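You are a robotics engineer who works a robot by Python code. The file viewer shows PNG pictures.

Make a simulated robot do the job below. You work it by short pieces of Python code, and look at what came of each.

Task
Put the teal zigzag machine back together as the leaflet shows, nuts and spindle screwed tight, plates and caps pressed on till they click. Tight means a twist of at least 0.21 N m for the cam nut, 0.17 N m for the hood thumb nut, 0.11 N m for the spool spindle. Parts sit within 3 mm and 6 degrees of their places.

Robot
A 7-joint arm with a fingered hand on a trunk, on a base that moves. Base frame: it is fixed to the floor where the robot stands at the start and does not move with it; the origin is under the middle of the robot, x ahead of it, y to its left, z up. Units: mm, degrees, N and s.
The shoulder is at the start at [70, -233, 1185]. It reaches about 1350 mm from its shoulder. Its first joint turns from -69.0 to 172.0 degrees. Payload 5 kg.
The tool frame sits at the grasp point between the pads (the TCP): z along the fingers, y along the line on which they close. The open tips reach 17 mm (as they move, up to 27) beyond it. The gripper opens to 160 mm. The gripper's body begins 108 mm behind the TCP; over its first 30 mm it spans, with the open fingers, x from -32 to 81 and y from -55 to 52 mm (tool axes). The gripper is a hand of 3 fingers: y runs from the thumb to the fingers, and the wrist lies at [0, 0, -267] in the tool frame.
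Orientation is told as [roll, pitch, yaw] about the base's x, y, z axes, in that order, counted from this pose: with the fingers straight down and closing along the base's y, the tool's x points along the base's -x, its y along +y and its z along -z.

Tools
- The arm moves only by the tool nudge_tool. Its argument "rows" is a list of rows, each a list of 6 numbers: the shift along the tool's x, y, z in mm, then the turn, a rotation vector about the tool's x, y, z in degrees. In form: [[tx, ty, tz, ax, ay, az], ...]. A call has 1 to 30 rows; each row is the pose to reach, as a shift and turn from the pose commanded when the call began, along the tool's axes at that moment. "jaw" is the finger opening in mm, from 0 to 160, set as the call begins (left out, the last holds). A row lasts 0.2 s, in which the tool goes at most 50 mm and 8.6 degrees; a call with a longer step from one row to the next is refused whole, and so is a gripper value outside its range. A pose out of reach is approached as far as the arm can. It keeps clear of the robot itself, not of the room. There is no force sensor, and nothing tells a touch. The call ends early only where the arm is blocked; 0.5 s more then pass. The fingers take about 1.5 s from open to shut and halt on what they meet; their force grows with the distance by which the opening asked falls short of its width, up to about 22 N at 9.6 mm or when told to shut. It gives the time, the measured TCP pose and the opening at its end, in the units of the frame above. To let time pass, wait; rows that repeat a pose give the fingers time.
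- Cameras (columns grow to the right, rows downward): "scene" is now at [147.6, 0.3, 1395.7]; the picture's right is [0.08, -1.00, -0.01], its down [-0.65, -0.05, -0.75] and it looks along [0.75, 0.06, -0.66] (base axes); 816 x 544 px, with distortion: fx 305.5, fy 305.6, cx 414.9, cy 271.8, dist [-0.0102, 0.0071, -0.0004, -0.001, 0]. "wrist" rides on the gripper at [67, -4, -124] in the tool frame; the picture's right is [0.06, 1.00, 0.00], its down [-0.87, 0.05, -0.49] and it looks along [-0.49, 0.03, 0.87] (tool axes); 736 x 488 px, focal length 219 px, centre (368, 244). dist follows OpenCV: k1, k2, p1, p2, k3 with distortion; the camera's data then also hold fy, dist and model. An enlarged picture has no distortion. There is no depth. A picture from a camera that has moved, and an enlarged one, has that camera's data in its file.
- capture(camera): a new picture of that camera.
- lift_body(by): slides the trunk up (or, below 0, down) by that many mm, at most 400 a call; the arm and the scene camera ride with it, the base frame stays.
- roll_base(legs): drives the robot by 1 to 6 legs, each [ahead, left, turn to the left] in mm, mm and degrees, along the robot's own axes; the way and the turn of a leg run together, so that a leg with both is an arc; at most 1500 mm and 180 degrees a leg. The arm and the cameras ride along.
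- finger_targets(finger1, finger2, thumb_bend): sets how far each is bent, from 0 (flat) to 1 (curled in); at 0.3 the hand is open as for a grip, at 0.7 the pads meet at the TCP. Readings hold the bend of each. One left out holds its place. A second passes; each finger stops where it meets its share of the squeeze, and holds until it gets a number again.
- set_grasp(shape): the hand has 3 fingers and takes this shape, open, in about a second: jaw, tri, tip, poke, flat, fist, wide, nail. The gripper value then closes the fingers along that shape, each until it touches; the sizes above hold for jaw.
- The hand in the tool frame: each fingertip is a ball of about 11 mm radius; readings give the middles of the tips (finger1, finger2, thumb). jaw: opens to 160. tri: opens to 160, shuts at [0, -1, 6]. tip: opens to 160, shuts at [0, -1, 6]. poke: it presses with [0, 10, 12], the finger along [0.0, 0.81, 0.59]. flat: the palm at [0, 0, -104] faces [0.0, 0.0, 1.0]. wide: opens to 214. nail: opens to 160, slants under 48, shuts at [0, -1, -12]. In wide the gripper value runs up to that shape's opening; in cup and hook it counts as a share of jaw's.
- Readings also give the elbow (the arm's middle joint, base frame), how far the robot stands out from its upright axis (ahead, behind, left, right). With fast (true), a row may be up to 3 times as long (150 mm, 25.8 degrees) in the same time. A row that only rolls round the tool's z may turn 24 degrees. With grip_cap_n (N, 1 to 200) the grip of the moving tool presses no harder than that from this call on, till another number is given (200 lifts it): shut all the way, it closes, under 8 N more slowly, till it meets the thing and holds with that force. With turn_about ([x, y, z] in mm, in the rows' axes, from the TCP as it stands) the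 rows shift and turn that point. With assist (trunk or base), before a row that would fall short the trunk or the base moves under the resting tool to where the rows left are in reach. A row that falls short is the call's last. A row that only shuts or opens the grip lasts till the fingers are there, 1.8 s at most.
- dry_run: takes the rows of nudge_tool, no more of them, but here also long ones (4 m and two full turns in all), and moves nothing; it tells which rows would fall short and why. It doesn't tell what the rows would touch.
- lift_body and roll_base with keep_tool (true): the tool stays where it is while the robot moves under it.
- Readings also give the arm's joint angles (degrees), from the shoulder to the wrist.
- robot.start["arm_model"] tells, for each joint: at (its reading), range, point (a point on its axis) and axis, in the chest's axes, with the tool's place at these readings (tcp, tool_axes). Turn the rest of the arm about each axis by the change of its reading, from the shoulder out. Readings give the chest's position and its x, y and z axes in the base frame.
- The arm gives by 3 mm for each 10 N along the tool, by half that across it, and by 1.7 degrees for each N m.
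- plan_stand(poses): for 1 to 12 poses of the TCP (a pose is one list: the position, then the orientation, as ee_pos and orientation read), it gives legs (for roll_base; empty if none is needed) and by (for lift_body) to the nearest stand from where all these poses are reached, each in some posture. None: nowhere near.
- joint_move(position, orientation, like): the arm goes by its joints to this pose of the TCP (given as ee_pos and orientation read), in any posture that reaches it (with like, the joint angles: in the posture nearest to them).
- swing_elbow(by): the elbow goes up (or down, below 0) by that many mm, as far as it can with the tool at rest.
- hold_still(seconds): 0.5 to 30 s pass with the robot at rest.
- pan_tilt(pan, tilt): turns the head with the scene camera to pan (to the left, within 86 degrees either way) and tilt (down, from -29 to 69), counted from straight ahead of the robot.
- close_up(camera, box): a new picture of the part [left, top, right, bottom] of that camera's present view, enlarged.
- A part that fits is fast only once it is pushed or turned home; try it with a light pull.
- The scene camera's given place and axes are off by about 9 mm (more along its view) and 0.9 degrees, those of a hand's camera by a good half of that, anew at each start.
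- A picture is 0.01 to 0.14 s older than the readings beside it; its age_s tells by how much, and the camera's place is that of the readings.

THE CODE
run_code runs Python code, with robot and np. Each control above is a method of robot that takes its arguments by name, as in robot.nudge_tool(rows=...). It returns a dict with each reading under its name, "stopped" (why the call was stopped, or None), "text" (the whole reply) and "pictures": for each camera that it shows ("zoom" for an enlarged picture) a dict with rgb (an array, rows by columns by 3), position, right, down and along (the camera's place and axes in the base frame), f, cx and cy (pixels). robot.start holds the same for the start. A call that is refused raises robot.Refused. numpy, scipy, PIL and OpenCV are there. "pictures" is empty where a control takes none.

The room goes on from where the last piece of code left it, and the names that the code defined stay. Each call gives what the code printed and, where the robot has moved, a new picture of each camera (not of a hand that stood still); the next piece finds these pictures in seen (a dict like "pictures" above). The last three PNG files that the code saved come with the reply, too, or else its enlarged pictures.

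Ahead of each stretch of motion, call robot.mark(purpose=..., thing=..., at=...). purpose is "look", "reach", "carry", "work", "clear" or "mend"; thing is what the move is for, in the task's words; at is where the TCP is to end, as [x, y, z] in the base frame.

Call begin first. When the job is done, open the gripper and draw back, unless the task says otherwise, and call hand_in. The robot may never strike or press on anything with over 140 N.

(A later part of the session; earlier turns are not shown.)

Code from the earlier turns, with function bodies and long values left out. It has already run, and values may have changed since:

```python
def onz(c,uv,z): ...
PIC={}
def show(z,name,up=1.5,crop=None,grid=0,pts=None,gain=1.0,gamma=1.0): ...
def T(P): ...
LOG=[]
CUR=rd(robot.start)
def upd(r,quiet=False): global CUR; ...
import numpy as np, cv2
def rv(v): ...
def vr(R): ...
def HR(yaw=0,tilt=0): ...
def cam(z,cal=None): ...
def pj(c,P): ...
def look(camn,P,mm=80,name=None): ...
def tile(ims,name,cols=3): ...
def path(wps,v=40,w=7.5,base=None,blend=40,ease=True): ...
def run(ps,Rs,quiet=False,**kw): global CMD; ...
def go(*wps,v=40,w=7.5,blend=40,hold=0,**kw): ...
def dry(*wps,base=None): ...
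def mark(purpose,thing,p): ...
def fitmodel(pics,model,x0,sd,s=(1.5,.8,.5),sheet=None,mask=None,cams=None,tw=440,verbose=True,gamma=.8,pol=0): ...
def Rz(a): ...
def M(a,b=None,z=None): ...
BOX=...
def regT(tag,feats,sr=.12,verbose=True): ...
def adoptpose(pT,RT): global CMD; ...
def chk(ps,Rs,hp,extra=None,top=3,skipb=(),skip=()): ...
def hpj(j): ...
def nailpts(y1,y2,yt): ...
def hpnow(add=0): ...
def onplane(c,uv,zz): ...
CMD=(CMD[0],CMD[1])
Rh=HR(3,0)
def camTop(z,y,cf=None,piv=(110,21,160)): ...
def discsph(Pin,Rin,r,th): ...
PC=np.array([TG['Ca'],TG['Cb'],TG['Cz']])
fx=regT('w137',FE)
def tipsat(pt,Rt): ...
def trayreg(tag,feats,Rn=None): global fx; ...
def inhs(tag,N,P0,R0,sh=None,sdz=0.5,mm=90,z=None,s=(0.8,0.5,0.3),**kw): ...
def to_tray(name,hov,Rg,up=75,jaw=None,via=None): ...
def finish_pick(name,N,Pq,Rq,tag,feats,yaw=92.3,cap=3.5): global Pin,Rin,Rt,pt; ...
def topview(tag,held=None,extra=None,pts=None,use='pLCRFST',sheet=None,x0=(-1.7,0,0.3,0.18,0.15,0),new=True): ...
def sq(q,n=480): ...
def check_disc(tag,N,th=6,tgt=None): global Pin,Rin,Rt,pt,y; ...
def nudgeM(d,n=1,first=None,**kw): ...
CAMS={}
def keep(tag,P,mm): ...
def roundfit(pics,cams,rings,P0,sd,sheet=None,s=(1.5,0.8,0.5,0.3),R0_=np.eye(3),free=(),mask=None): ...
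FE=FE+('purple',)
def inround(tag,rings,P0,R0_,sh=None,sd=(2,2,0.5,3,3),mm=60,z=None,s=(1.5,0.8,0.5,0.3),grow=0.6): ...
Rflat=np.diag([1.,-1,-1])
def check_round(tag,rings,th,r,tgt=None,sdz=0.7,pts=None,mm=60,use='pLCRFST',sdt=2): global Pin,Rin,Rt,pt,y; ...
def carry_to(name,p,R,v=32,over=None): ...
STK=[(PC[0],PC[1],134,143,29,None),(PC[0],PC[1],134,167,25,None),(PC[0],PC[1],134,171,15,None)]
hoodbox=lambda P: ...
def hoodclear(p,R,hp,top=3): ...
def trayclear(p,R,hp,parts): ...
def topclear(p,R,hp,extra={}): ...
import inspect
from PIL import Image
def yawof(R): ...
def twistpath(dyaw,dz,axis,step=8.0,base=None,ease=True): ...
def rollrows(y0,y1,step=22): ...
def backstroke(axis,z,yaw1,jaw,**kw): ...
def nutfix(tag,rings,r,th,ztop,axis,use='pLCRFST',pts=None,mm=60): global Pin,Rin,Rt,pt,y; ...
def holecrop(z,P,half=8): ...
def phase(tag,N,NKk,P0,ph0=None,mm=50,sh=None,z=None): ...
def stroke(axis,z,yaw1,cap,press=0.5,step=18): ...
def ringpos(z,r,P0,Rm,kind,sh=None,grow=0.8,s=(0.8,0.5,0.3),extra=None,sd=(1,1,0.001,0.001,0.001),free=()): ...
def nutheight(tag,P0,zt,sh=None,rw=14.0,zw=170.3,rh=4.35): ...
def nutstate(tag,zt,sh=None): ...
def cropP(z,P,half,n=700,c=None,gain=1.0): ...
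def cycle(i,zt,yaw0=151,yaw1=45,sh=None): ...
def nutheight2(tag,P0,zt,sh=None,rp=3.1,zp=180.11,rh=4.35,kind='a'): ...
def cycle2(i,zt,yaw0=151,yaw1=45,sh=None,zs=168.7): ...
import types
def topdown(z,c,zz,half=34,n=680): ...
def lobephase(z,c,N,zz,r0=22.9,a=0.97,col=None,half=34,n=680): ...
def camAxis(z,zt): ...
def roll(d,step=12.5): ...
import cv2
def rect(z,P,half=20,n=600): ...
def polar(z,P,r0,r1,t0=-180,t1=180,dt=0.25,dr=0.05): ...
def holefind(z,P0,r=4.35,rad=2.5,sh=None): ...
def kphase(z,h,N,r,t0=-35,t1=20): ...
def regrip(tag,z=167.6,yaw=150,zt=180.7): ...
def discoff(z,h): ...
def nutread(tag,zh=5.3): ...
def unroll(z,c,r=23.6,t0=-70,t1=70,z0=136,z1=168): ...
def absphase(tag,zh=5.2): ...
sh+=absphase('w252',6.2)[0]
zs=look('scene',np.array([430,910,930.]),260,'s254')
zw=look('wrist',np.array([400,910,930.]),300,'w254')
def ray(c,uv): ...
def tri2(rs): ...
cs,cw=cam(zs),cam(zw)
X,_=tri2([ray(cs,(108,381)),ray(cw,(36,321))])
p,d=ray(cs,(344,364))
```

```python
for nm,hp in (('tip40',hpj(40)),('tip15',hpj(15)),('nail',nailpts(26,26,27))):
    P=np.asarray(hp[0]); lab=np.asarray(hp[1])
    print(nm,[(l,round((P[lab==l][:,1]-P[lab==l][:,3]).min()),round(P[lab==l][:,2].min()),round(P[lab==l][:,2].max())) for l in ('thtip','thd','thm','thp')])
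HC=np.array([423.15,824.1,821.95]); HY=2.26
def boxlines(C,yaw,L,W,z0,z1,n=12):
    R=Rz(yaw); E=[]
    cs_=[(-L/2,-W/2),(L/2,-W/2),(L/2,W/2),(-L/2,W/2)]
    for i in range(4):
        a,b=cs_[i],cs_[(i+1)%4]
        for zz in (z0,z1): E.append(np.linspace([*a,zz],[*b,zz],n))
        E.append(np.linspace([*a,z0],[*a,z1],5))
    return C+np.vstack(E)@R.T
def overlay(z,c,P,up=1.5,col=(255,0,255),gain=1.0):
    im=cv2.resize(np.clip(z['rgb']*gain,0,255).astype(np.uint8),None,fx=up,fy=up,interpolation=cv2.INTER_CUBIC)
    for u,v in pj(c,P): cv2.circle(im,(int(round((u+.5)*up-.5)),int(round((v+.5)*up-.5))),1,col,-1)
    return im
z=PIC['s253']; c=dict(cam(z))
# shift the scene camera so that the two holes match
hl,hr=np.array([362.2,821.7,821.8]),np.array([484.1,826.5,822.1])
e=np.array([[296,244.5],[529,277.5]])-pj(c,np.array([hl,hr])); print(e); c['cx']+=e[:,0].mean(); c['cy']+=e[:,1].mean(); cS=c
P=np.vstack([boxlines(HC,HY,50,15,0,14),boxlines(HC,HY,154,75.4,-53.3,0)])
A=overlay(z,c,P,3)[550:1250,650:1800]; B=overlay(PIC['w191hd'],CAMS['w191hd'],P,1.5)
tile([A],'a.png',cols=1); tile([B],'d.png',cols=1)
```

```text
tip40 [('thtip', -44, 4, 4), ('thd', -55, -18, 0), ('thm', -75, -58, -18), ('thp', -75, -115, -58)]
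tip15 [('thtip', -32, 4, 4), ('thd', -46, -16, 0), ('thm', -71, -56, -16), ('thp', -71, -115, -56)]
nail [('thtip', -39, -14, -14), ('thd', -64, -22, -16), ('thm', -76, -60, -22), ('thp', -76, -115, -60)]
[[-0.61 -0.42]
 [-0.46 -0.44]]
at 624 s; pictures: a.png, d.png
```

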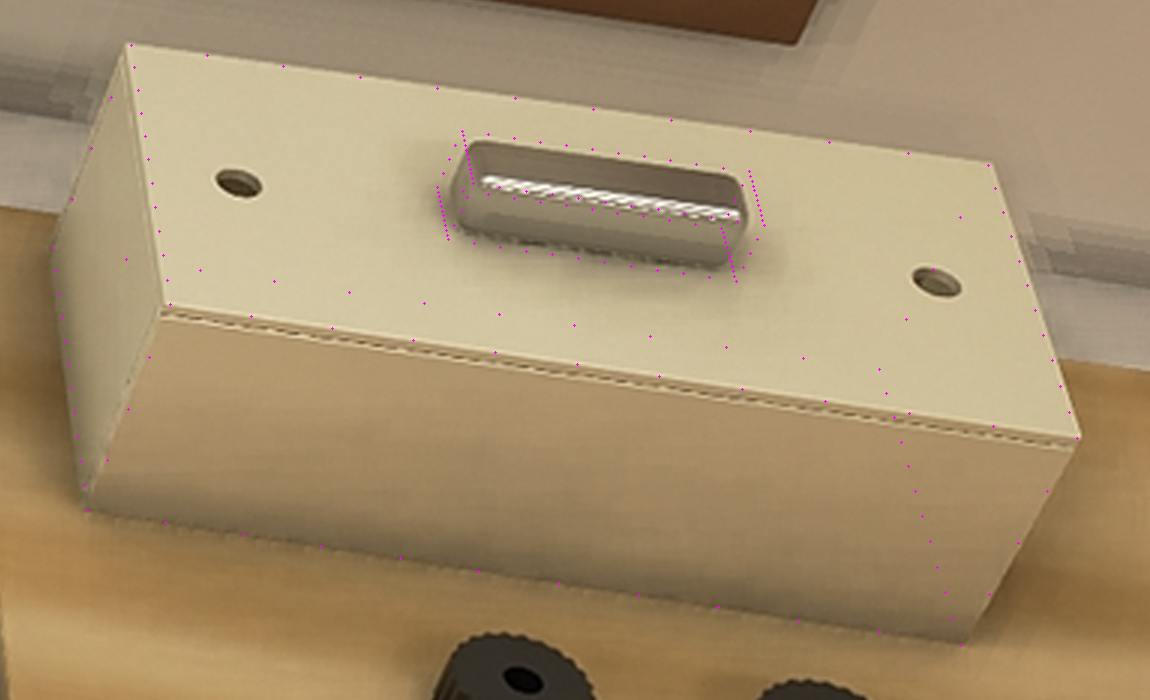

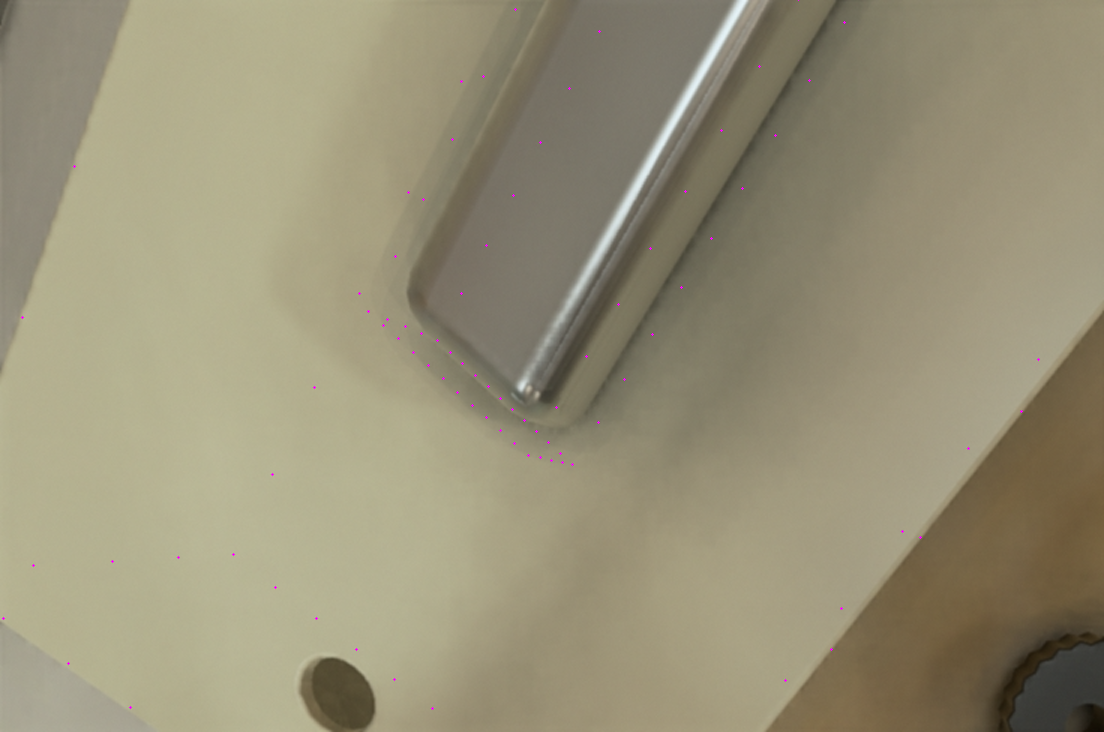

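```python
z=look('wrist',M(np.array([PC[0],PC[1],155])),90,'w255'); zz=PIC['w252']; h=holefind(zz,(-2,0,6.2))
c=dict(cam(z)); pt,Rt,y=topview('w255t',extra=STK,held=discsph(h,Rflat,15,11)); U=unroll(z,camTop(z,y),t0=-100,t1=40); tile([U],'d.png',cols=1)
adoptpose(pt,CMD[1]); p0,R0_=CMD
mark('clear','cam nut',p0+[0,0,30])
run([p0,p0],[R0_,R0_],jaw=40)
Rg=HR(92.3,0); hov=np.array([423.1,822.5,872.])
to_tray('hood',hov,Rg,jaw=40)
z=robot.capture(camera='wrist')['pictures']['wrist']
```

```text
reg [-1.45 -0.49  0.94  0.2   0.17 -0.09] tool [103.13  20.1  186.34]
t 625.2 stop None T [  73.42  482.7  1008.8 ] ori [-0.3, -0.2, 91.6] w 41.1 tips [[15.1, 31.6, 5.8], [-14.5, 30.0, 5.6], [0.3, -30.9, 5.3]] q [115.4, 25.4, -112.5, 116.0, -70.3, 15.1, 38.6] elb [ 480.11  433.27 1500.4 ]
  err [-2.17  0.04  1.11] [ 0.36  0.02 -0.  ]
every row is in reach
fingertips at the last pose, as now bent (base frame): [[904.0, 43.0, 867.0], [888.0, 69.0, 867.0], [948.0, 91.0, 868.0]]
[(15.4, 'f1tip', 'hoodT', 18), (15.7, 'thtip', 'foll', 1), (17.7, 'f2tip', 'postL', 1)]
287.0898903207382 [ 105.   35. -133.   66.  -62.   25.  -49.]
t 629.3 stop None T [422.73 819.97 875.7 ] ori [-2.2, -0.4, 124.0] w 37.2 tips [[14.5, 30.4, 6.4], [-14.5, 30.0, 5.6], [-0.2, -29.5, 5.3]] q [104.2, 37.7, -127.0, 69.7, -65.0, 18.6, -49.4] elb [ 591.98  429.03 1375.6 ]
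  err [-0.37 -2.53  3.7 ] [2.18 0.49 0.09]
at 629 s; pictures: scene, wrist, d.png
```

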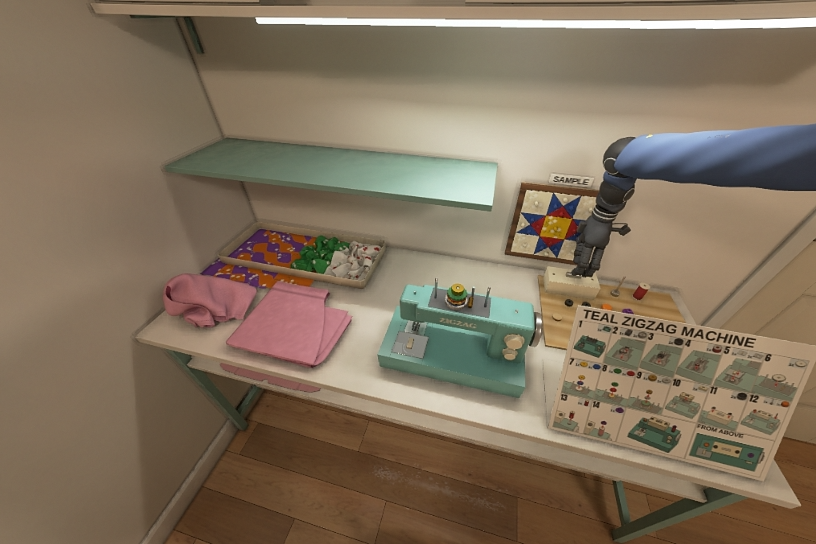

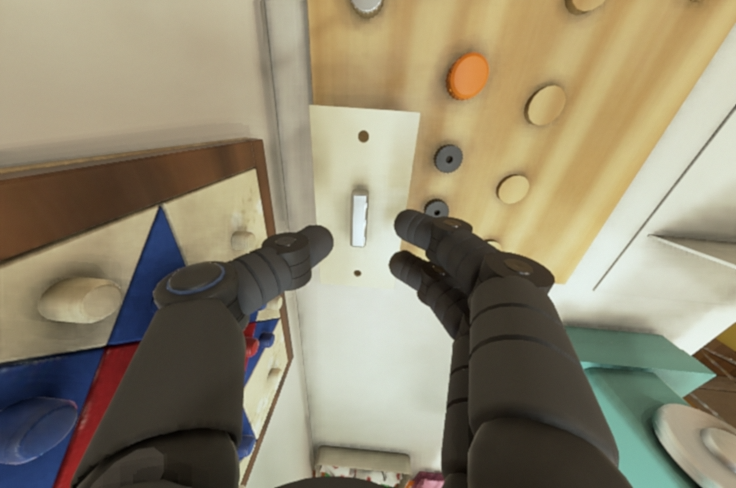

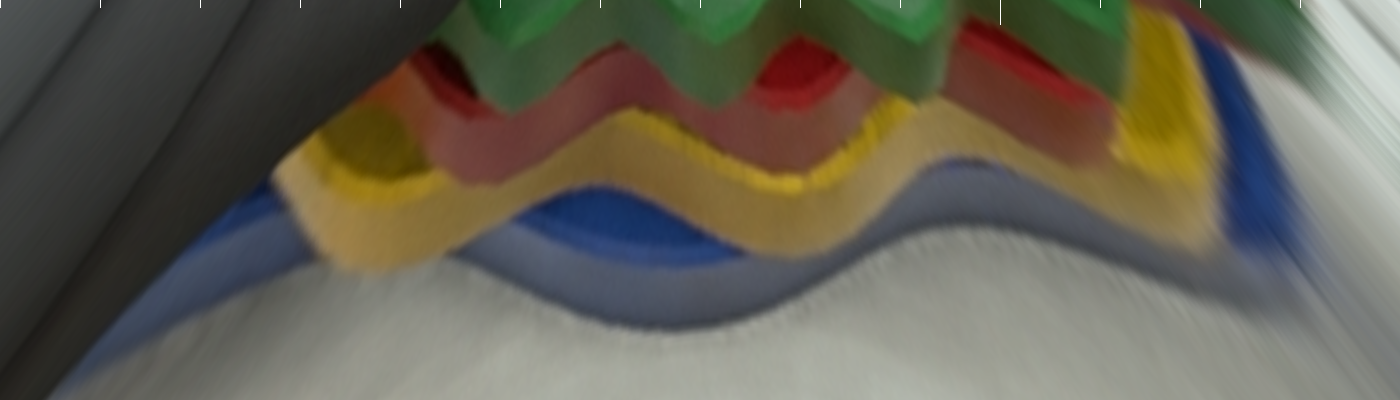

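```python
print(str(FE)[:600]); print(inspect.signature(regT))
z=dict(robot.capture(camera='wrist')['pictures']['wrist']); 
zw=look('wrist',np.array([420,905,915.]),170,'w256b'); show(zw,'d.png',up=1.3,grid=50)
zs2=look('scene',np.array([423,860,930.]),260,'s256'); show(zs2,'a.png',up=1.3,grid=50,gain=1.3)
print(CUR)
```

```text
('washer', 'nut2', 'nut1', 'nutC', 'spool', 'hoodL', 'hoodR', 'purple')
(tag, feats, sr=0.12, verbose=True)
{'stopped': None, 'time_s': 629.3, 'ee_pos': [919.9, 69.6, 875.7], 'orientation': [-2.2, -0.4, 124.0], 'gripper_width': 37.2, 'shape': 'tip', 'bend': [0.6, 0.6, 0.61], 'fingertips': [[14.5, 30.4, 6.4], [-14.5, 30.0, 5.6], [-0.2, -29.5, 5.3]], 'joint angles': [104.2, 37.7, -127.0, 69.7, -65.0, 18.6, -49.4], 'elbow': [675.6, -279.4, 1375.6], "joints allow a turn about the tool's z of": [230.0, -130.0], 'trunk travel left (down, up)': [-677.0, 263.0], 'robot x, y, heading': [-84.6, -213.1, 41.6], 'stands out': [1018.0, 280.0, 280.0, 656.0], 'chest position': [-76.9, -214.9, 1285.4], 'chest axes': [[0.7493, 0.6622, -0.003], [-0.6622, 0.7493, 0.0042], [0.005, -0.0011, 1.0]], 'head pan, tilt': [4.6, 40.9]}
at 629 s; pictures: d.png, a.png
```

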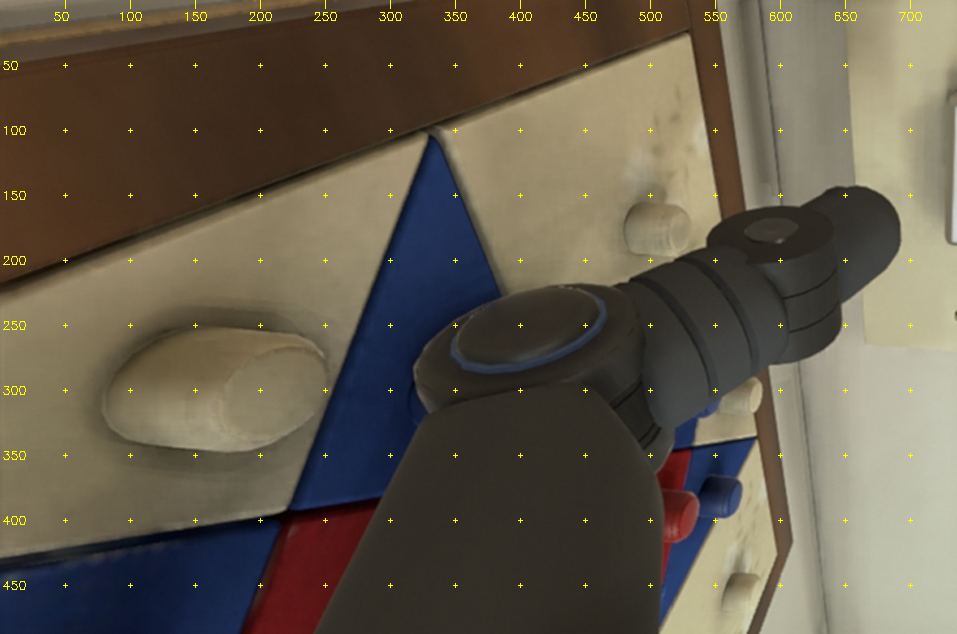

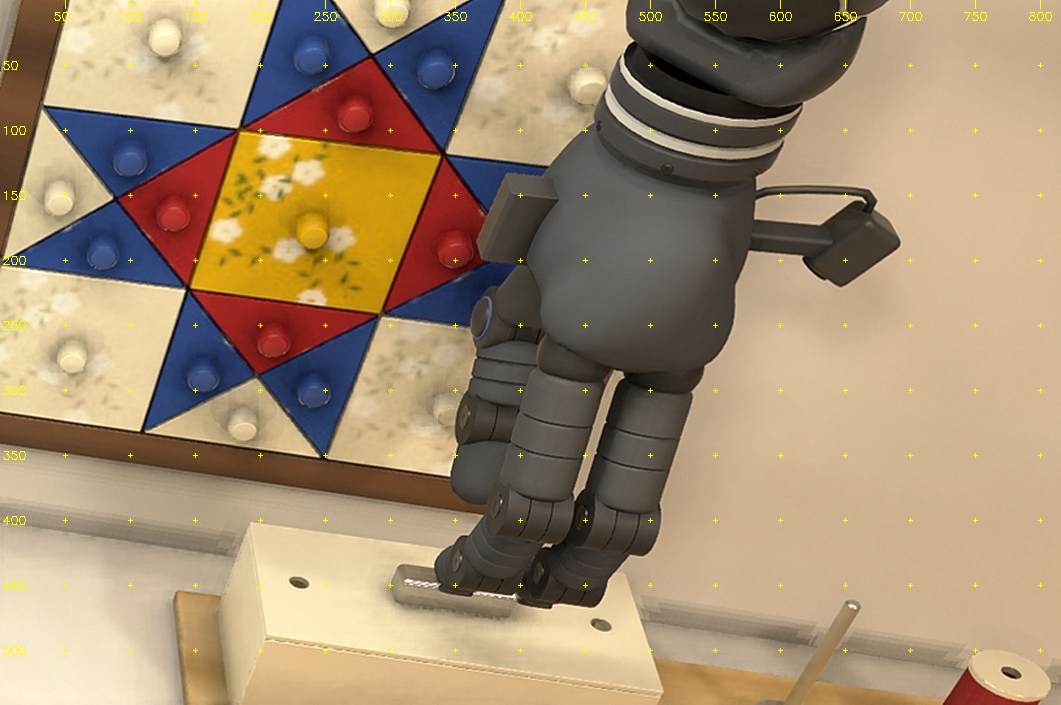

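```python
FE=('nut1','nut2','hoodL','hoodR','spool','purple')
pt,Rt=trayreg('w256',('nut1','nut2','hoodL','hoodR'),HR(92.3,0))
cw=fx(zw); cs=cam(PIC['s254'])
for nm,a,b in (('star tip',(444,311),(333,102)),('inner',(395,241),(223,392)),('corner',(393,423),(530,24)),('cream knob tip',(442,255),(213,298)),('low knob tip',(346,366),(518,178))):
    print(nm,tri2([ray(cs,a),ray(cw,b)]))
hp=hpnow(); P=np.asarray(hp[0]); Q=pt+P[:,:3]@Rt.T; lab=np.asarray(hp[1])
for l in ('thm','thp','palm','wrist'):
    i=np.argmax(np.where(lab==l,Q[:,1]+P[:,3],0)); print(l,Q[i],P[i,3],Q[i,1]+P[i,3])
print([ (np.round(l['orientation'],1).tolist(),np.round(T(l['ee_pos'])).tolist()) for l in LOG if T(l['ee_pos'])[1]>650][-14:])
Image.new('RGB',(8,8)).save('a.png')
```

```text
regT [ 1.36 -0.14  0.51 -0.05 -0.09  0.02] [('nut2', 1.1), ('hoodL', 0.6), ('hoodR', 0.7)]
tool [423.59 819.27 875.8 ] [2.2  0.22 0.08]
star tip (array([454.64, 904.23, 911.25]), [np.float64(0.2), np.float64(0.2)])
inner (array([415.87, 903.81, 950.26]), [np.float64(0.6), np.float64(0.6)])
corner (array([455.52, 904.03, 831.47]), [np.float64(0.3), np.float64(0.3)])
cream knob tip (array([438.34, 895.46, 949.94]), [np.float64(1.2), np.float64(1.2)])
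low knob tip (array([415.79, 894.19, 871.81]), [np.float64(0.8), np.float64(0.8)])
thm [421.45 874.29 936.09] 17.0 891.2871297184895
thp [421.45 874.29 936.09] 17.0 891.2871297184895
palm [ 437.58  851.04 1002.05] 20.0 871.0376615595483
wrist [ 424.32  812.17 1060.66] 42.0 854.1707581576765
[([-0.3, -0.1, 143.1], [637.0, 665.0, 767.0]), ([-0.4, -0.1, 143.2], [636.0, 666.0, 766.0]), ([-0.4, -0.1, 143.2], [637.0, 665.0, 766.0]), ([-0.4, -0.1, 143.2], [638.0, 665.0, 788.0]), ([0.0, -0.2, 161.8], [358.0, 742.0, 885.0]), ([0.1, -0.1, 161.8], [360.0, 742.0, 884.0]), ([0.1, -0.1, 161.8], [356.0, 747.0, 811.0]), ([-0.3, 0.0, 170.6], [359.0, 745.0, 815.0]), ([-0.3, -0.1, 170.6], [359.0, 745.0, 815.0]), ([-0.4, -0.1, 169.6], [360.0, 745.0, 791.0]), ([-0.4, -0.1, 169.6], [357.0, 745.0, 767.0]), ([-0.4, -0.1, 169.6], [357.0, 745.0, 767.0]), ([-0.4, -0.1, 169.6], [355.0, 746.0, 783.0]), ([-2.2, -0.4, 124.0], [423.0, 820.0, 876.0])]
at 629 s; pictures: a.png
```

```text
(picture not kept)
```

```python
KNOBS=[(416,872),(438,950),(426,928),(398,950),(426,972),(416,1028),(358,862),(335,850),(313,862),(335,888)]
def boardclear(p,R,hp):
    P=np.asarray(hp[0]); Q=p+P[:,:3]@R.T
    return round(float((894-Q[:,1]-P[:,3]).min()),1)
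p0,R0_=CMD
wps=[(p0+[0,-14,4],R0_),(np.array([423.1,798,884.]),HR(65,0)),(np.array([423.1,812,884.]),HR(2.3,0))]
ps,Rs=path(wps,blend=8); print([boardclear(p,R,hpnow()) for p,R in zip(ps,Rs)]); print(dry(*wps)['text'][:60])
mark('mend','hood',wps[-1][0])
go(*wps,blend=8)
upd(robot.set_grasp(shape='wide'))
pt,Rt=trayreg('w257',('nut1','nut2','hoodL','hoodR'),HR(2.3,0))
```

```text
[11.6, 14.9, 19.0, 24.0, 27.8, 30.1, 33.1, 36.6, 37.7, 39.2, 41.3, 41.7, 40.5, 40.0]
every row is in reach
fingertips at the last pose, as now bent (base frame): [[883.0, 84.0, 878.0], [908.0, 101.0, 879.0], [929.0, 42.0, 880.0]]
every row is in reach
fingertips at the last pose, as now be
t 632.5 stop None T [420.58 812.85 884.9 ] ori [0.4, -0.1, 33.7] w 38.7 tips [[14.5, 30.4, 6.4], [-14.5, 30.0, 5.6], [-0.1, -32.0, 4.6]] q [99.4, 39.4, -114.9, 67.4, -74.9, 13.7, 36.1] elb [ 607.46  429.01 1344.1 ]
  err [-2.52  0.85  0.9 ] [ 0.08  0.4  -0.2 ]
t 633.4 stop None T [420.49 812.9  884.9 ] ori [0.2, 0.0, 33.9] w 176.4 tips [[14.7, 114.5, -9.6], [-15.1, 115.5, -9.9], [0.0, -114.8, -10.9]] q [99.4, 39.4, -114.9, 67.4, -74.9, 13.7, 36.0] elb [ 603.09  430.29 1347.  ]
regT [ 0.84 -0.4   1.72 -0.01 -0.04  0.02] [('nut1', 0.0), ('nut2', 0.5), ('hoodL', 0.2), ('hoodR', 0.3)]
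tool [421.84 811.93 884.34] [-0.1   0.3  -0.06]
at 634 s; pictures: scene, wrist, 2827_zoom.png, 2829_zoom.png, 2831_zoom.png
```

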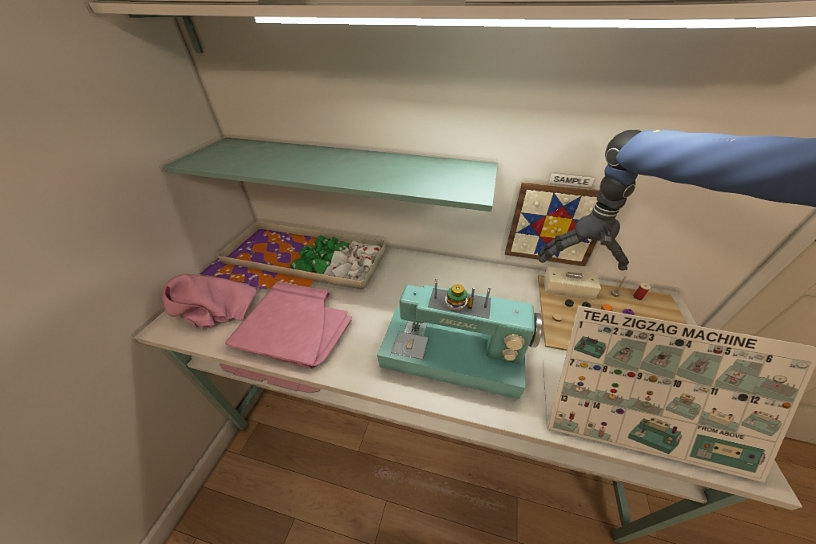

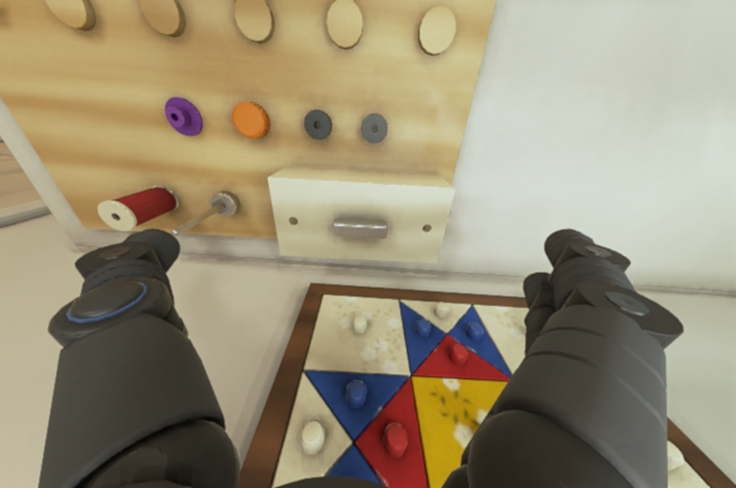

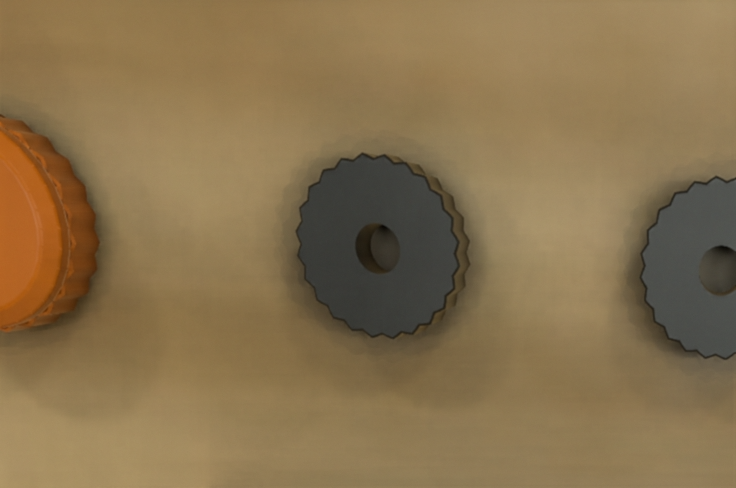

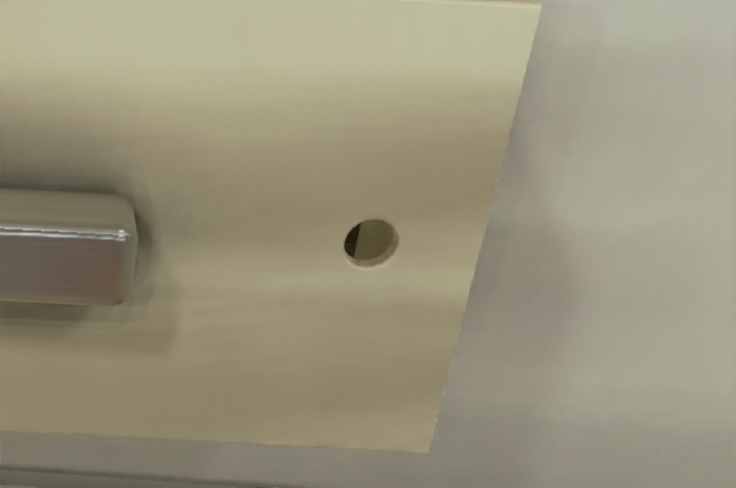

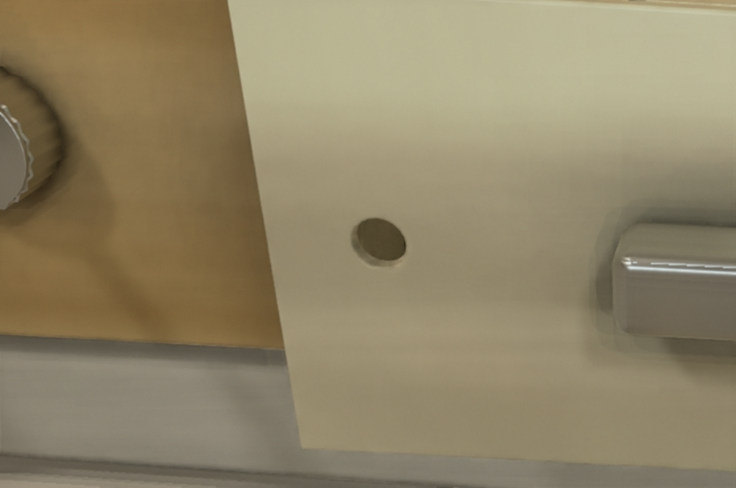

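```python
for tag,P,mm in (('w257n1',(418.4,747,776),50),('w257n2',(470.3,749.1,776),50),('w257or',(531,752,776),55),('w257pu',(596.3,754.5,777),55),('w257sp',(572,836,805),110),('w257spb',(572,836,776),55),('w257spt',(572,836,845),40),('w257so',(642.7,838,800),90),('w257hd',(423,824,826),70)):
    keep(tag,P,mm)
HD=dict(L=154.5,W=75.6,d=121.8,rh=3.8,ox=0.,oy=0.)
def hoodpts(D):
    L,W=D['L']/2,D['W']/2; P=[];Tn=[]
    for sy in (-1,1):
        a=np.linspace(-L+3,L-3,40); P.append(np.c_[a+D['ox'],0*a+sy*W+D['oy'],0*a]); Tn.append(np.tile([1.,0,0],(40,1)))
        b=np.linspace(-W+3,W-3,22); P.append(np.c_[0*b+sy*L+D['ox'],b+D['oy'],0*b]); Tn.append(np.tile([0,1.,0],(22,1)))
    u=np.linspace(0,2*np.pi,40,endpoint=False)
    for sx in (-1,1): P.append(np.c_[sx*D['d']/2+D['rh']*np.cos(u),D['rh']*np.sin(u),0*u]); Tn.append(np.c_[-np.sin(u),np.cos(u),0*u])
    return np.vstack(P),np.vstack(Tn)
def hoodfit(pics,cams,P0,R0_,sd=(2,2,1,1,1,1),free=(),sheet=None,mask=None,s=(1.5,0.8,0.5,0.3)):
    def m(x,c):
        D=dict(HD)
        for i,k in enumerate(free): D[k]+=x[6+i]
        P,Tn=hoodpts(D); R=rv(x[3:6])@R0_; return [np.array([P0+x[:3]+P@R.T,Tn@R.T])]
    x=fitmodel(pics,m,np.zeros(6+len(free)),np.r_[sd,[0.6]*len(free)],s=s,cams=cams,sheet=sheet,mask=mask,tw=640,verbose=False)
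    return P0+x[:3],rv(x[3:6])@R0_,{k:round(HD[k]+x[6+i],2) for i,k in enumerate(free)}
def inview(P,c,mg=6):
    uv=pj(c,P); h_,w_=c['rgb'].shape[:2]; return (uv[:,0]>mg)&(uv[:,0]<w_-mg)&(uv[:,1]>mg)&(uv[:,1]<h_-mg)
pics=[keep('w257hL',HC+[-48,-2,0],125),keep('w257hR',HC+[48,2,0],125)]; cams=[CAMS['w257hL'],CAMS['w257hR']]
sh=[]; Ph,Rh,D=hoodfit(pics,cams,HC,Rz(HY),sd=(2,2,0.3,0.1,0.1,1),free=('L','W','d','rh','ox','oy'),sheet=sh,mask=inview)
print(Ph,vr(Rh),D); tile([sq(q) for q in sh],'a.png',cols=2)
tile([PIC[t]['rgb'] for t in ('w257n1','w257or','w257pu','w257sp','w257spb','w257so')],'d.png',cols=3)
```

```text
Traceback (most recent call last):
  File "code436", line 22, in <module>
    sh=[]; Ph,Rh,D=hoodfit(pics,cams,HC,Rz(HY),sd=(2,2,0.3,0.1,0.1,1),free=('L','W','d','rh','ox','oy'),sheet=sh,mask=inview)
                   ~~~~~~~^^^^^^^^^^^^^^^^^^^^^^^^^^^^^^^^^^^^^^^^^^^^^^^^^^^^^^^^^^^^^^^^^^^^^^^^^^^^^^^^^^^^^^^^^^^^^^^^^^^
  File "code436", line 17, in hoodfit
    x=fitmodel(pics,m,np.zeros(6+len(free)),np.r_[sd,[0.6]*len(free)],s=s,cams=cams,sheet=sheet,mask=mask,tw=640,verbose=False)
  File "code431", line 14, in overlay
    im=cv2.resize(np.clip(z['rgb']*gain,0,255).astype(np.uint8),None,fx=up,fy=up,interpolation=cv2.INTER_CUBIC)
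cv2.error: OpenCV(4.12.0) :-1: error: (-5:Bad argument) in function 'resize'
> Overload resolution failed:
>  - Argument 'fx' can not be treated as a double
>  - Argument 'fx' can not be treated as a double
at 634 s; pictures: 2850_zoom.png, 2852_zoom.png, 2854_zoom.png
```

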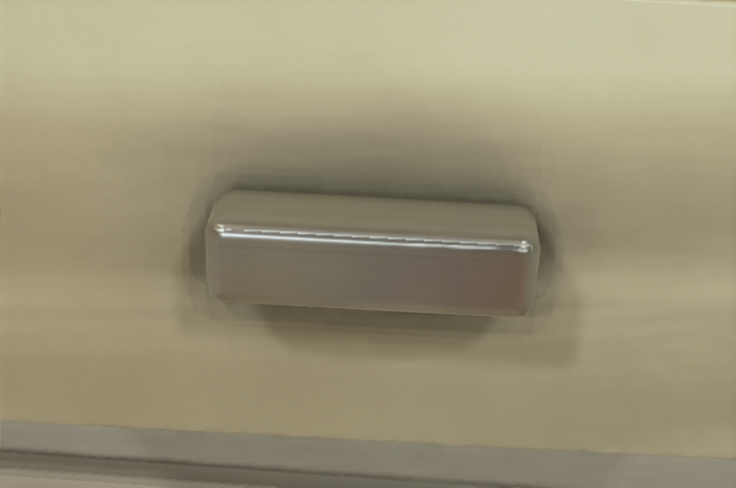

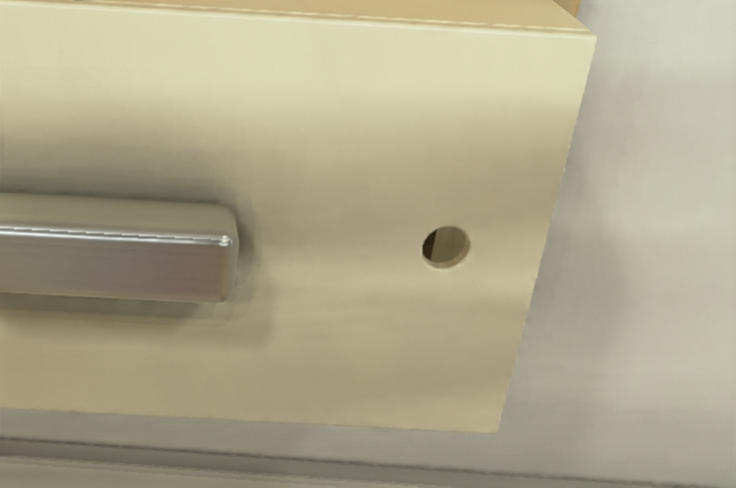

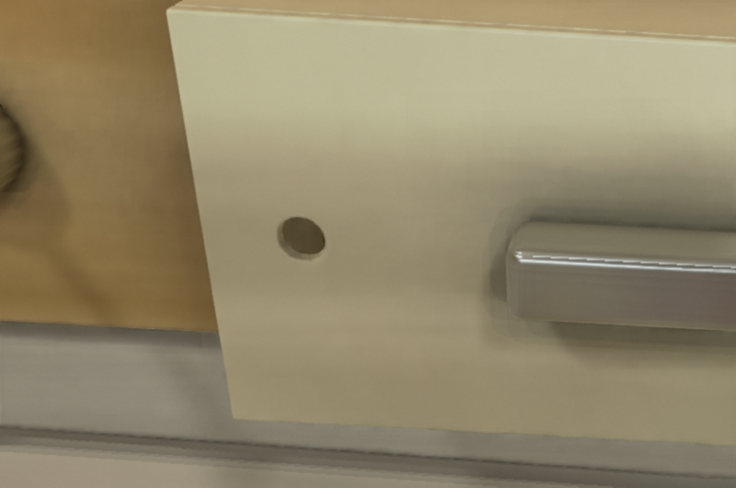

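```python
import dis, io, re
def gnames(code):
    s={i.argval for i in dis.get_instructions(code) if i.opname=='LOAD_GLOBAL'}
    for k in code.co_consts:
        if hasattr(k,'co_code'): s|=gnames(k)
    return s
def fno(f):
    m=re.match(r'code(\d+)',f.__code__.co_filename); return int(m.group(1)) if m else -1
fs={k:v for k,v in globals().items() if isinstance(v,types.FunctionType) and fno(v)>=0}
new={k for k,v in fs.items() if fno(v)>=372}
for k,v in fs.items():
    if fno(v)<372:
        cl=gnames(v.__code__)&(new|{'HD','HC','HY','cs','cw','H','U','A','B','D','Q','X','P','lab','hp','KNOBS','zs','zw','cS','cA','cB','zA','zB','hl','hr','e','Ph','Rh','pics','cams','h','d','p','w','n','z','c','ims','names','i0','y_','y2'})
        if cl: print(k,fno(v),cl)
b=io.StringIO(); dis.dis(fitmodel,file=b,depth=0); L_=b.getvalue().splitlines(); i=[k for k,l in enumerate(L_) if 'overlay' in l][0]
print('\n'.join(l[20:] for l in L_[i-60:i+60]))
```

```text
onz 5 {'ray'}
tri 5 {'ray'}
onv 29 {'ray'}
dogm 33 {'rect'}
plm 28 {'rect'}
teethm 34 {'rect'}
sockm 51 {'rect'}
onb 66 {'ray'}
measdog 67 {'rect'}
slwhere 158 {'rect'}
slfit 161 {'rect'}
npm 213 {'rect'}
npm2 212 {'rect'}
E_FAST              36 (ok)
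E_FAST              17 (c)
E_FAST              22 (nn)

_FAST                9 (verbose)
OOL
JUMP_IF_FALSE       62 (to L30)
_GLOBAL             71 (print + NULL)
_CONST              24 ('fit')
_FAST               12 (x)
_CONST              25 ('inl')
_FAST               40 (es)
ITER
_FAST_AND_CLEAR     41 (e)
                     2
D_LIST               0
                     2
ITER
ITER                36 (to L28)
E_FAST              41 (e)
_FAST               41 (e)
_CONST               2 (1)
ARE_OP               2 (<)
_ATTR               45 (sum + NULL|self)
                     0
AT_SIMPLE
_CONST              26 ('/')
_GLOBAL             59 (len + NULL)
_FAST               41 (e)
                     1
AT_SIMPLE
D_STRING             3
_APPEND              2
_BACKWARD           38 (to L27)
FOR
TOP
                     2
E_FAST              41 (e)
                     4
TOP

_FAST                5 (sheet)
JUMP_IF_NONE        87 (to L33)

_GLOBAL             17 (zip + NULL)
_FAST               14 (Z)
_DEREF              42 (C)
_DEREF              43 (D)
                     3
ITER
ITER                70 (to L32)
CK_SEQUENCE          3
E_FAST              15 (z)
E_FAST              17 (c)
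CK_SEQUENCE          3
E_FAST              36 (ok)
E_FAST              39 (q)
E_FAST              22 (nn)
_FAST                5 (sheet)
_ATTR               61 (append + NULL|self)
_GLOBAL             73 (overlay + NULL)
_FAST               15 (z)
_GLOBAL             21 (pj + NULL)
_FAST               17 (c)
_GLOBAL             19 (cat + NULL)
_DEREF               1 (model)
_NULL
_FAST               12 (x)
_FAST               17 (c)
                     2
                     1
_CONST               5 (0)
RY_SUBSCR
                     2
_FAST                8 (tw)
_FAST               36 (ok)
_FAST               10 (gamma)
                     5
                     1
TOP
_BACKWARD           72 (to L31)
FOR
TOP

_FAST               12 (x)
RN_VALUE

                     2
TOP

                     2
E_FAST              13 (p)
ISE                  0

                     2
TOP

                     2
E_FAST              15 (z)
ISE                  0

                     2
TOP

                     2
E_FAST              25 (o)
ISE                  0

                     2
TOP

                     5
E_FAST              22 (nn)
E_FAST              39 (q)
E_FAST              36 (ok)
E_FAST              17 (c)
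ISE                  0

                     2
TOP
at 634 s; pictures: none, as the robot has not moved
```

```python
overlay2=overlay
def overlay(z,uv,tw,ok,gamma=1.0):
    im=z['rgb']; h_,w_=im.shape[:2]; ok=np.asarray(ok,bool) if np.ndim(ok) else np.ones(len(uv),bool)
    ins=(uv[:,0]>0)&(uv[:,0]<w_)&(uv[:,1]>0)&(uv[:,1]<h_); q=uv[ins] if ins.any() else np.array([[0,0],[w_,h_]])
    lo,hi=q.min(0),q.max(0); mid=(lo+hi)/2; s_=max(hi-lo)*0.68+6; k=tw/(2*s_)
    A=np.array([[k,0,tw/2-k*mid[0]],[0,k,tw/2-k*mid[1]]]); o=cv2.warpAffine(im,A,(tw,tw),flags=cv2.INTER_CUBIC)
    if gamma!=1: o=(255*(o/255.)**gamma).astype(np.uint8)
    for (u,v),g in zip(uv,ok if len(ok)==len(uv) else np.ones(len(uv),bool)):
        cv2.circle(o,(int(round(k*(u-mid[0])+tw/2)),int(round(k*(v-mid[1])+tw/2))),1,(255,0,255) if g else (0,200,255),-1)
    return o
sh=[]; Ph,Rh,D=hoodfit(pics,cams,HC,Rz(HY),sd=(2,2,0.3,0.1,0.1,1),free=('L','W','d','rh','ox','oy'),sheet=sh,mask=inview)
print(Ph,vr(Rh),D); tile([sq(q) for q in sh],'a.png',cols=2)
tile([PIC[t]['rgb'] for t in ('w257n1','w257or','w257pu','w257sp','w257spb','w257so')],'d.png',cols=3)
```

```text
[423.11 823.97 822.13] [ 0.01 -0.12  2.29] {'L': np.float64(155.43), 'W': np.float64(75.41), 'd': np.float64(121.82), 'rh': np.float64(4.02), 'ox': np.float64(0.0), 'oy': np.float64(-0.07)}
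at 634 s; pictures: a.png
```

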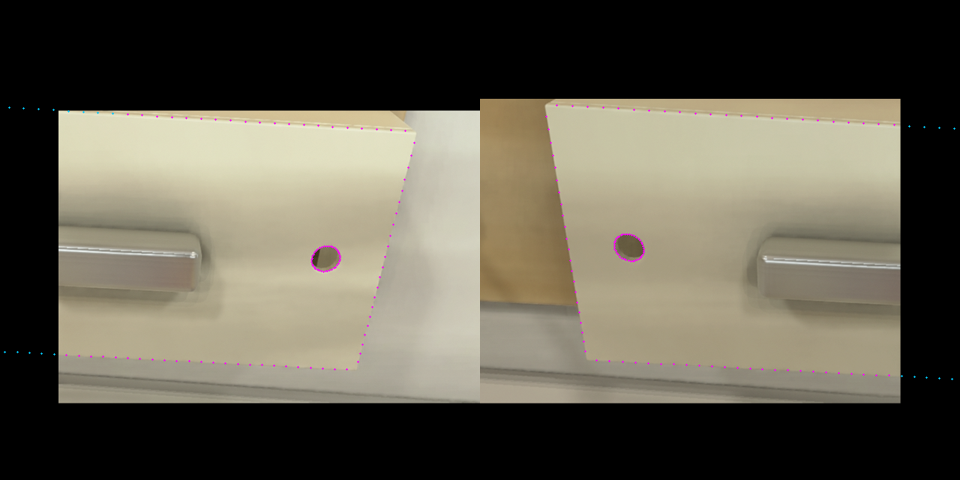

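```python
HD.update(L=155.4,W=75.4,d=121.8,rh=4.0); HC=Ph.copy(); HY=2.29
adoptpose(pt,Rt); Rg=HR(HY,0); P=np.array([HC[0],HC[1],846.])
mark('reach','hood',P+[0,0,-36])
go((P,Rg),jaw=182)
pt,Rt=trayreg('w258',('nut1','nut2','hoodL','hoodR'),Rg)
print(tipsat(pt,Rt))
tile([PIC[t]['rgb'][::2,::2] for t in ('w257n1','w257or','w257pu','w257sp','w257spb','w257so')],'d.png',cols=3)
```

```text
t 634.5 stop None T [422.71 824.33 847.5 ] ori [-0.1, 0.0, 33.8] w 184.1 tips [[14.6, 100.5, -0.2], [-14.8, 101.3, 0.1], [0.3, -101.8, -1.2]] q [97.4, 37.6, -116.9, 64.0, -72.1, 14.4, 35.1] elb [ 588.32  441.02 1328.4 ]
  err [-0.4   0.36  1.5 ] [ 0.   -0.1  -0.09]
Traceback (most recent call last):
  File "code439", line 5, in <module>
    pt,Rt=trayreg('w258',('nut1','nut2','hoodL','hoodR'),Rg)
          ~~~~~~~^^^^^^^^^^^^^^^^^^^^^^^^^^^^^^^^^^^^^^^^^^^
  File "code300", line 5, in trayreg
    fx=regT(tag,feats); c=fx(PIC[tag]); pt,Rt=toolof(c)
  File "code436", line 20, in inview
    uv=pj(c,P); h_,w_=c['rgb'].shape[:2]; return (uv[:,0]>mg)&(uv[:,0]<w_-mg)&(uv[:,1]>mg)&(uv[:,1]<h_-mg)
AttributeError: 'numpy.ndarray' object has no attribute 'get'
at 635 s; pictures: scene, wrist
```

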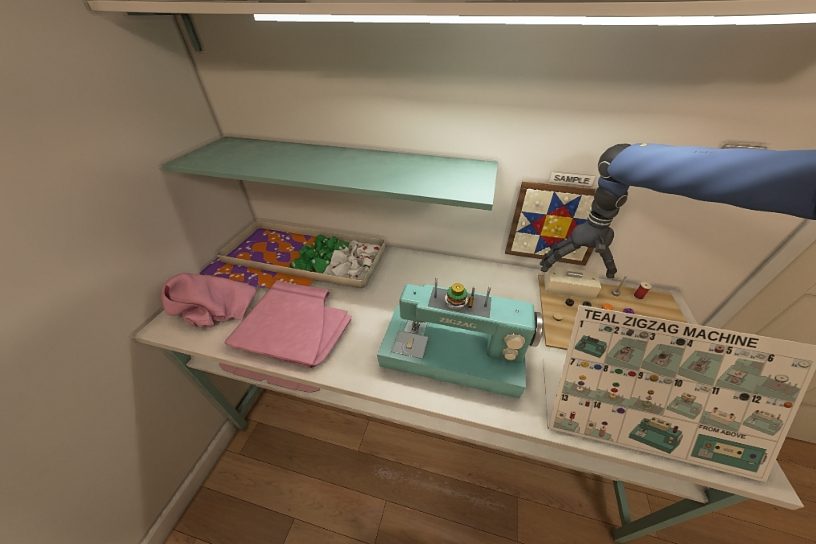

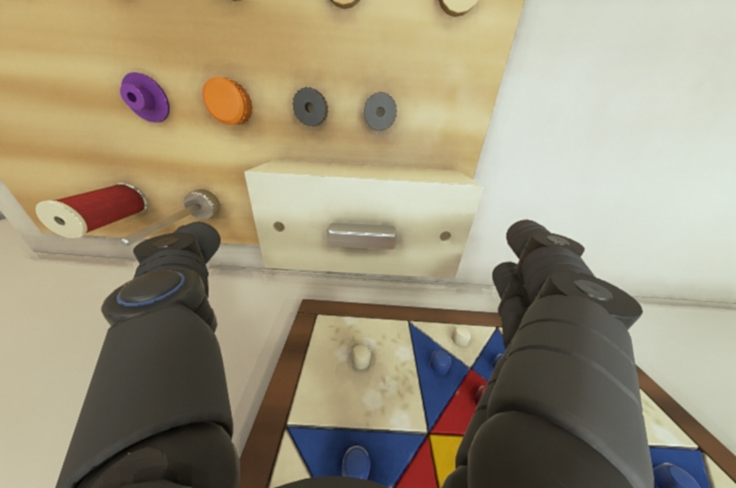

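```python
inpic=inview
fs={k:v for k,v in globals().items() if isinstance(v,types.FunctionType) and fno(v)>=0}
new={k for k,v in fs.items() if fno(v)>=372}
for k,v in fs.items():
    if fno(v)<372:
        cl=gnames(v.__code__)&new
        if cl-{'rect','ray'}: print(k,fno(v),cl)
def showcall(f,name,a=6,b=22):
    def walk(co):
        I=list(dis.get_instructions(co))
        for i,q in enumerate(I):
            if q.argval==name: print(' '.join(f'{x.opname}:{x.argrepr}' for x in I[max(0,i-a):i+b])); print()
        for k in co.co_consts:
            if hasattr(k,'co_code'): walk(k)
    walk(f.__code__)
for k,v in fs.items():
    if fno(v)<372 and 'inview' in gnames(v.__code__): print(k); showcall(v,'inview',14,24)
showcall(onz,'ray',1,10)
```

```text
RESUME: LOAD_GLOBAL:ray + NULL LOAD_FAST_LOAD_FAST:c, uv CALL: UNPACK_SEQUENCE: STORE_FAST_STORE_FAST:o, d LOAD_FAST_LOAD_FAST:o, d LOAD_FAST_LOAD_FAST:z, o LOAD_CONST:2 BINARY_SUBSCR: BINARY_OP:-
at 635 s; pictures: none, as the robot has not moved
```

```python
allf={k:v for k,v in globals().items() if isinstance(v,types.FunctionType)}
print(regT.__code__.co_filename, sorted({v.__code__.co_filename for v in allf.values() if fno(v)<0}))
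for k,v in allf.items():
    if k not in new and 'inview' in gnames(v.__code__): print(k,v.__code__.co_filename); showcall(v,'inview',14,24)
print([ (k,fno(v)) for k,v in allf.items() if 'inview' in gnames(v.__code__)])
print(gnames(regT.__code__))
```

```text
collect <string>
GET_ITER: FOR_ITER:to L9 UNPACK_SEQUENCE: STORE_FAST:fn UNPACK_SEQUENCE: STORE_FAST_STORE_FAST:P, r_ STORE_FAST:pol LOAD_FAST:feats TO_BOOL: POP_JUMP_IF_FALSE:to L3 LOAD_FAST_LOAD_FAST:fn, feats CONTAINS_OP: POP_JUMP_IF_FALSE:to L3 JUMP_BACKWARD:to L2 LOAD_GLOBAL:inview + NULL LOAD_FAST_LOAD_FAST:z, P LOAD_CONST:30 CALL: TO_BOOL: POP_JUMP_IF_TRUE:to L4 JUMP_BACKWARD:to L2 LOAD_GLOBAL:np LOAD_ATTR:linalg LOAD_ATTR:norm + NULL|self LOAD_GLOBAL:np LOAD_ATTR:array + NULL|self LOAD_FAST:P CALL: LOAD_FAST:c LOAD_CONST:'position' BINARY_SUBSCR: BINARY_OP:- CALL: LOAD_FAST:c LOAD_CONST:'f' BINARY_SUBSCR: BINARY_OP:/ STORE_FAST:pxs

regT <string>
CALL: STORE_FAST:c BUILD_LIST: STORE_DEREF:obs LOAD_FAST:feats GET_ITER: FOR_ITER:to L7 STORE_FAST:fn LOAD_GLOBAL:F LOAD_FAST:fn BINARY_SUBSCR: UNPACK_SEQUENCE: STORE_FAST_STORE_FAST:P, r_ STORE_FAST:pol LOAD_GLOBAL:inview + NULL LOAD_FAST_LOAD_FAST:Fz, P LOAD_CONST:15 CALL: TO_BOOL: POP_JUMP_IF_FALSE:to L2 LOAD_GLOBAL:handvis + NULL LOAD_GLOBAL:ring + NULL LOAD_FAST_LOAD_FAST:P, r_ LOAD_CONST:1 BINARY_OP:+ LOAD_CONST:8 LOAD_CONST:('n',) CALL_KW: LOAD_FAST:c LOAD_GLOBAL:CUR CALL: LOAD_ATTR:all + NULL|self CALL: TO_BOOL: POP_JUMP_IF_TRUE:to L3 JUMP_BACKWARD:to L1 LOAD_GLOBAL:look + NULL LOAD_CONST:'wrist'

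[('collect', -1), ('regT', -1)]
{'round', 'str', 'handvis', 'isinstance', 'F', 'float', 'CUR', 'find', 'NEW', 'full', 'cam', 'least_squares', 'ring', 'look', 'np', 'abs', 'PIC', 'inview', 'Rof', 'pj', 'rv', 'Exception', 'print', 'max'}
at 635 s; pictures: none, as the robot has not moved
```

```python
def inview(z,P,mg=15):
    c=cam(z); P=np.array(P,float)
    if (P-np.array(c['position']))@np.array(c['along'])<10: return False
    u,v=pj(c,P[None])[0]; h_,w_=z['rgb'].shape[:2]; return bool(mg<u<w_-mg and mg<v<h_-mg)
OLDG=set()
for k,v in allf.items():
    if v.__code__.co_filename=='<string>' or 0<=fno(v)<372:
        g_=gnames(v.__code__); OLDG|=g_
        cl=g_&(new|{'HD','HC','HY','cs','cw','H','U','A','B','D','Q','X','P','lab','hp','KNOBS','zs','zw','cS','cA','cB','zA','zB','hl','hr','e','Ph','Rh','pics','cams','h','d','p','w','n','z','c','ims','names','i0','y_','y2','b','L_','fs','new','i','k','v','cl','g_','t','sh','zz','top','bot','ps','Rs','wps','hov','Rg'})
        if cl-{'rect','ray'}: print(k,cl)
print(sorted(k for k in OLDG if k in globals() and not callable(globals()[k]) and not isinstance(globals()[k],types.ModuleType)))
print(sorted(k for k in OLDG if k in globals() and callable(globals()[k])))
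pt,Rt=trayreg('w258',('nut1','nut2','hoodL','hoodR'),Rg)
print(tipsat(pt,Rt))
tile([PIC[t]['rgb'][::2,::2] for t in ('w257n1','w257or','w257pu','w257sp','w257spb','w257so')],'d.png',cols=3)
```

```text
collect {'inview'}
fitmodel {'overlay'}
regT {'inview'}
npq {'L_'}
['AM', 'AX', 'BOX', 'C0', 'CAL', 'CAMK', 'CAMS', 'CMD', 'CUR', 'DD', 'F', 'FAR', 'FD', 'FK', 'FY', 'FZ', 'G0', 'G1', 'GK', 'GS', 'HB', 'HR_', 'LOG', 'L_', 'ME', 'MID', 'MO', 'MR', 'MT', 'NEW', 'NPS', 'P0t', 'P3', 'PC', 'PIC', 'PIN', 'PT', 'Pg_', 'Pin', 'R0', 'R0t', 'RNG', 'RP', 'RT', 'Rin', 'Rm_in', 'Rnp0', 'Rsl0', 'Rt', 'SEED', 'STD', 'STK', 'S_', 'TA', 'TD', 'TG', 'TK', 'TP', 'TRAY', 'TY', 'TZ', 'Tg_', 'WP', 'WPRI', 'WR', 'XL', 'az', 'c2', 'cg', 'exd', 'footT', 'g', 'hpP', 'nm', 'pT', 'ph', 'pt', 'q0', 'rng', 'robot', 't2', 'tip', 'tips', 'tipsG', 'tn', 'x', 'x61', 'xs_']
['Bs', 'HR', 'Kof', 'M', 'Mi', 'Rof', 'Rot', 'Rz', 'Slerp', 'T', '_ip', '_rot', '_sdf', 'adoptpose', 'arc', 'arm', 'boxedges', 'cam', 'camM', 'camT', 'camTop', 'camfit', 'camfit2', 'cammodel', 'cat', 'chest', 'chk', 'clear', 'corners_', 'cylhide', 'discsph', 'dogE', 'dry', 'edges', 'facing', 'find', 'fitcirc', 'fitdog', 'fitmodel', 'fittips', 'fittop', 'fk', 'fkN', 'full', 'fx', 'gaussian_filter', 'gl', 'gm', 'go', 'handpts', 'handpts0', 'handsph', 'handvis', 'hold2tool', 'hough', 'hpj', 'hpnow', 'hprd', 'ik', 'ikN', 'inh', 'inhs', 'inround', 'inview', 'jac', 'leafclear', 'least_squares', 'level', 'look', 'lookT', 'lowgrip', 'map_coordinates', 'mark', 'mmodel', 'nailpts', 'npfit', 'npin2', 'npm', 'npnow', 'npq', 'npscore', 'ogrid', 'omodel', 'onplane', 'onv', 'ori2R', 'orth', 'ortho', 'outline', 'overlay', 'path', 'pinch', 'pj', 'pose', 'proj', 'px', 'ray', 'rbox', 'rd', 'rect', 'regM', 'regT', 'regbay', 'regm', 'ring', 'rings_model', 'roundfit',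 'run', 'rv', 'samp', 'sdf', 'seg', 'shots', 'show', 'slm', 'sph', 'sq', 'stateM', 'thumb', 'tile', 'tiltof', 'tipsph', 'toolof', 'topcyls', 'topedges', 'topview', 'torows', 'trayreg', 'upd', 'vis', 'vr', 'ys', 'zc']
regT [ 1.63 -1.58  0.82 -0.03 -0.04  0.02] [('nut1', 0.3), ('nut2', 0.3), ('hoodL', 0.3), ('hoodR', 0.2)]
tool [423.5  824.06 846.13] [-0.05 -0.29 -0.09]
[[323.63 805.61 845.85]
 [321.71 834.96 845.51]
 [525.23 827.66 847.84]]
at 635 s; pictures: d.png
```

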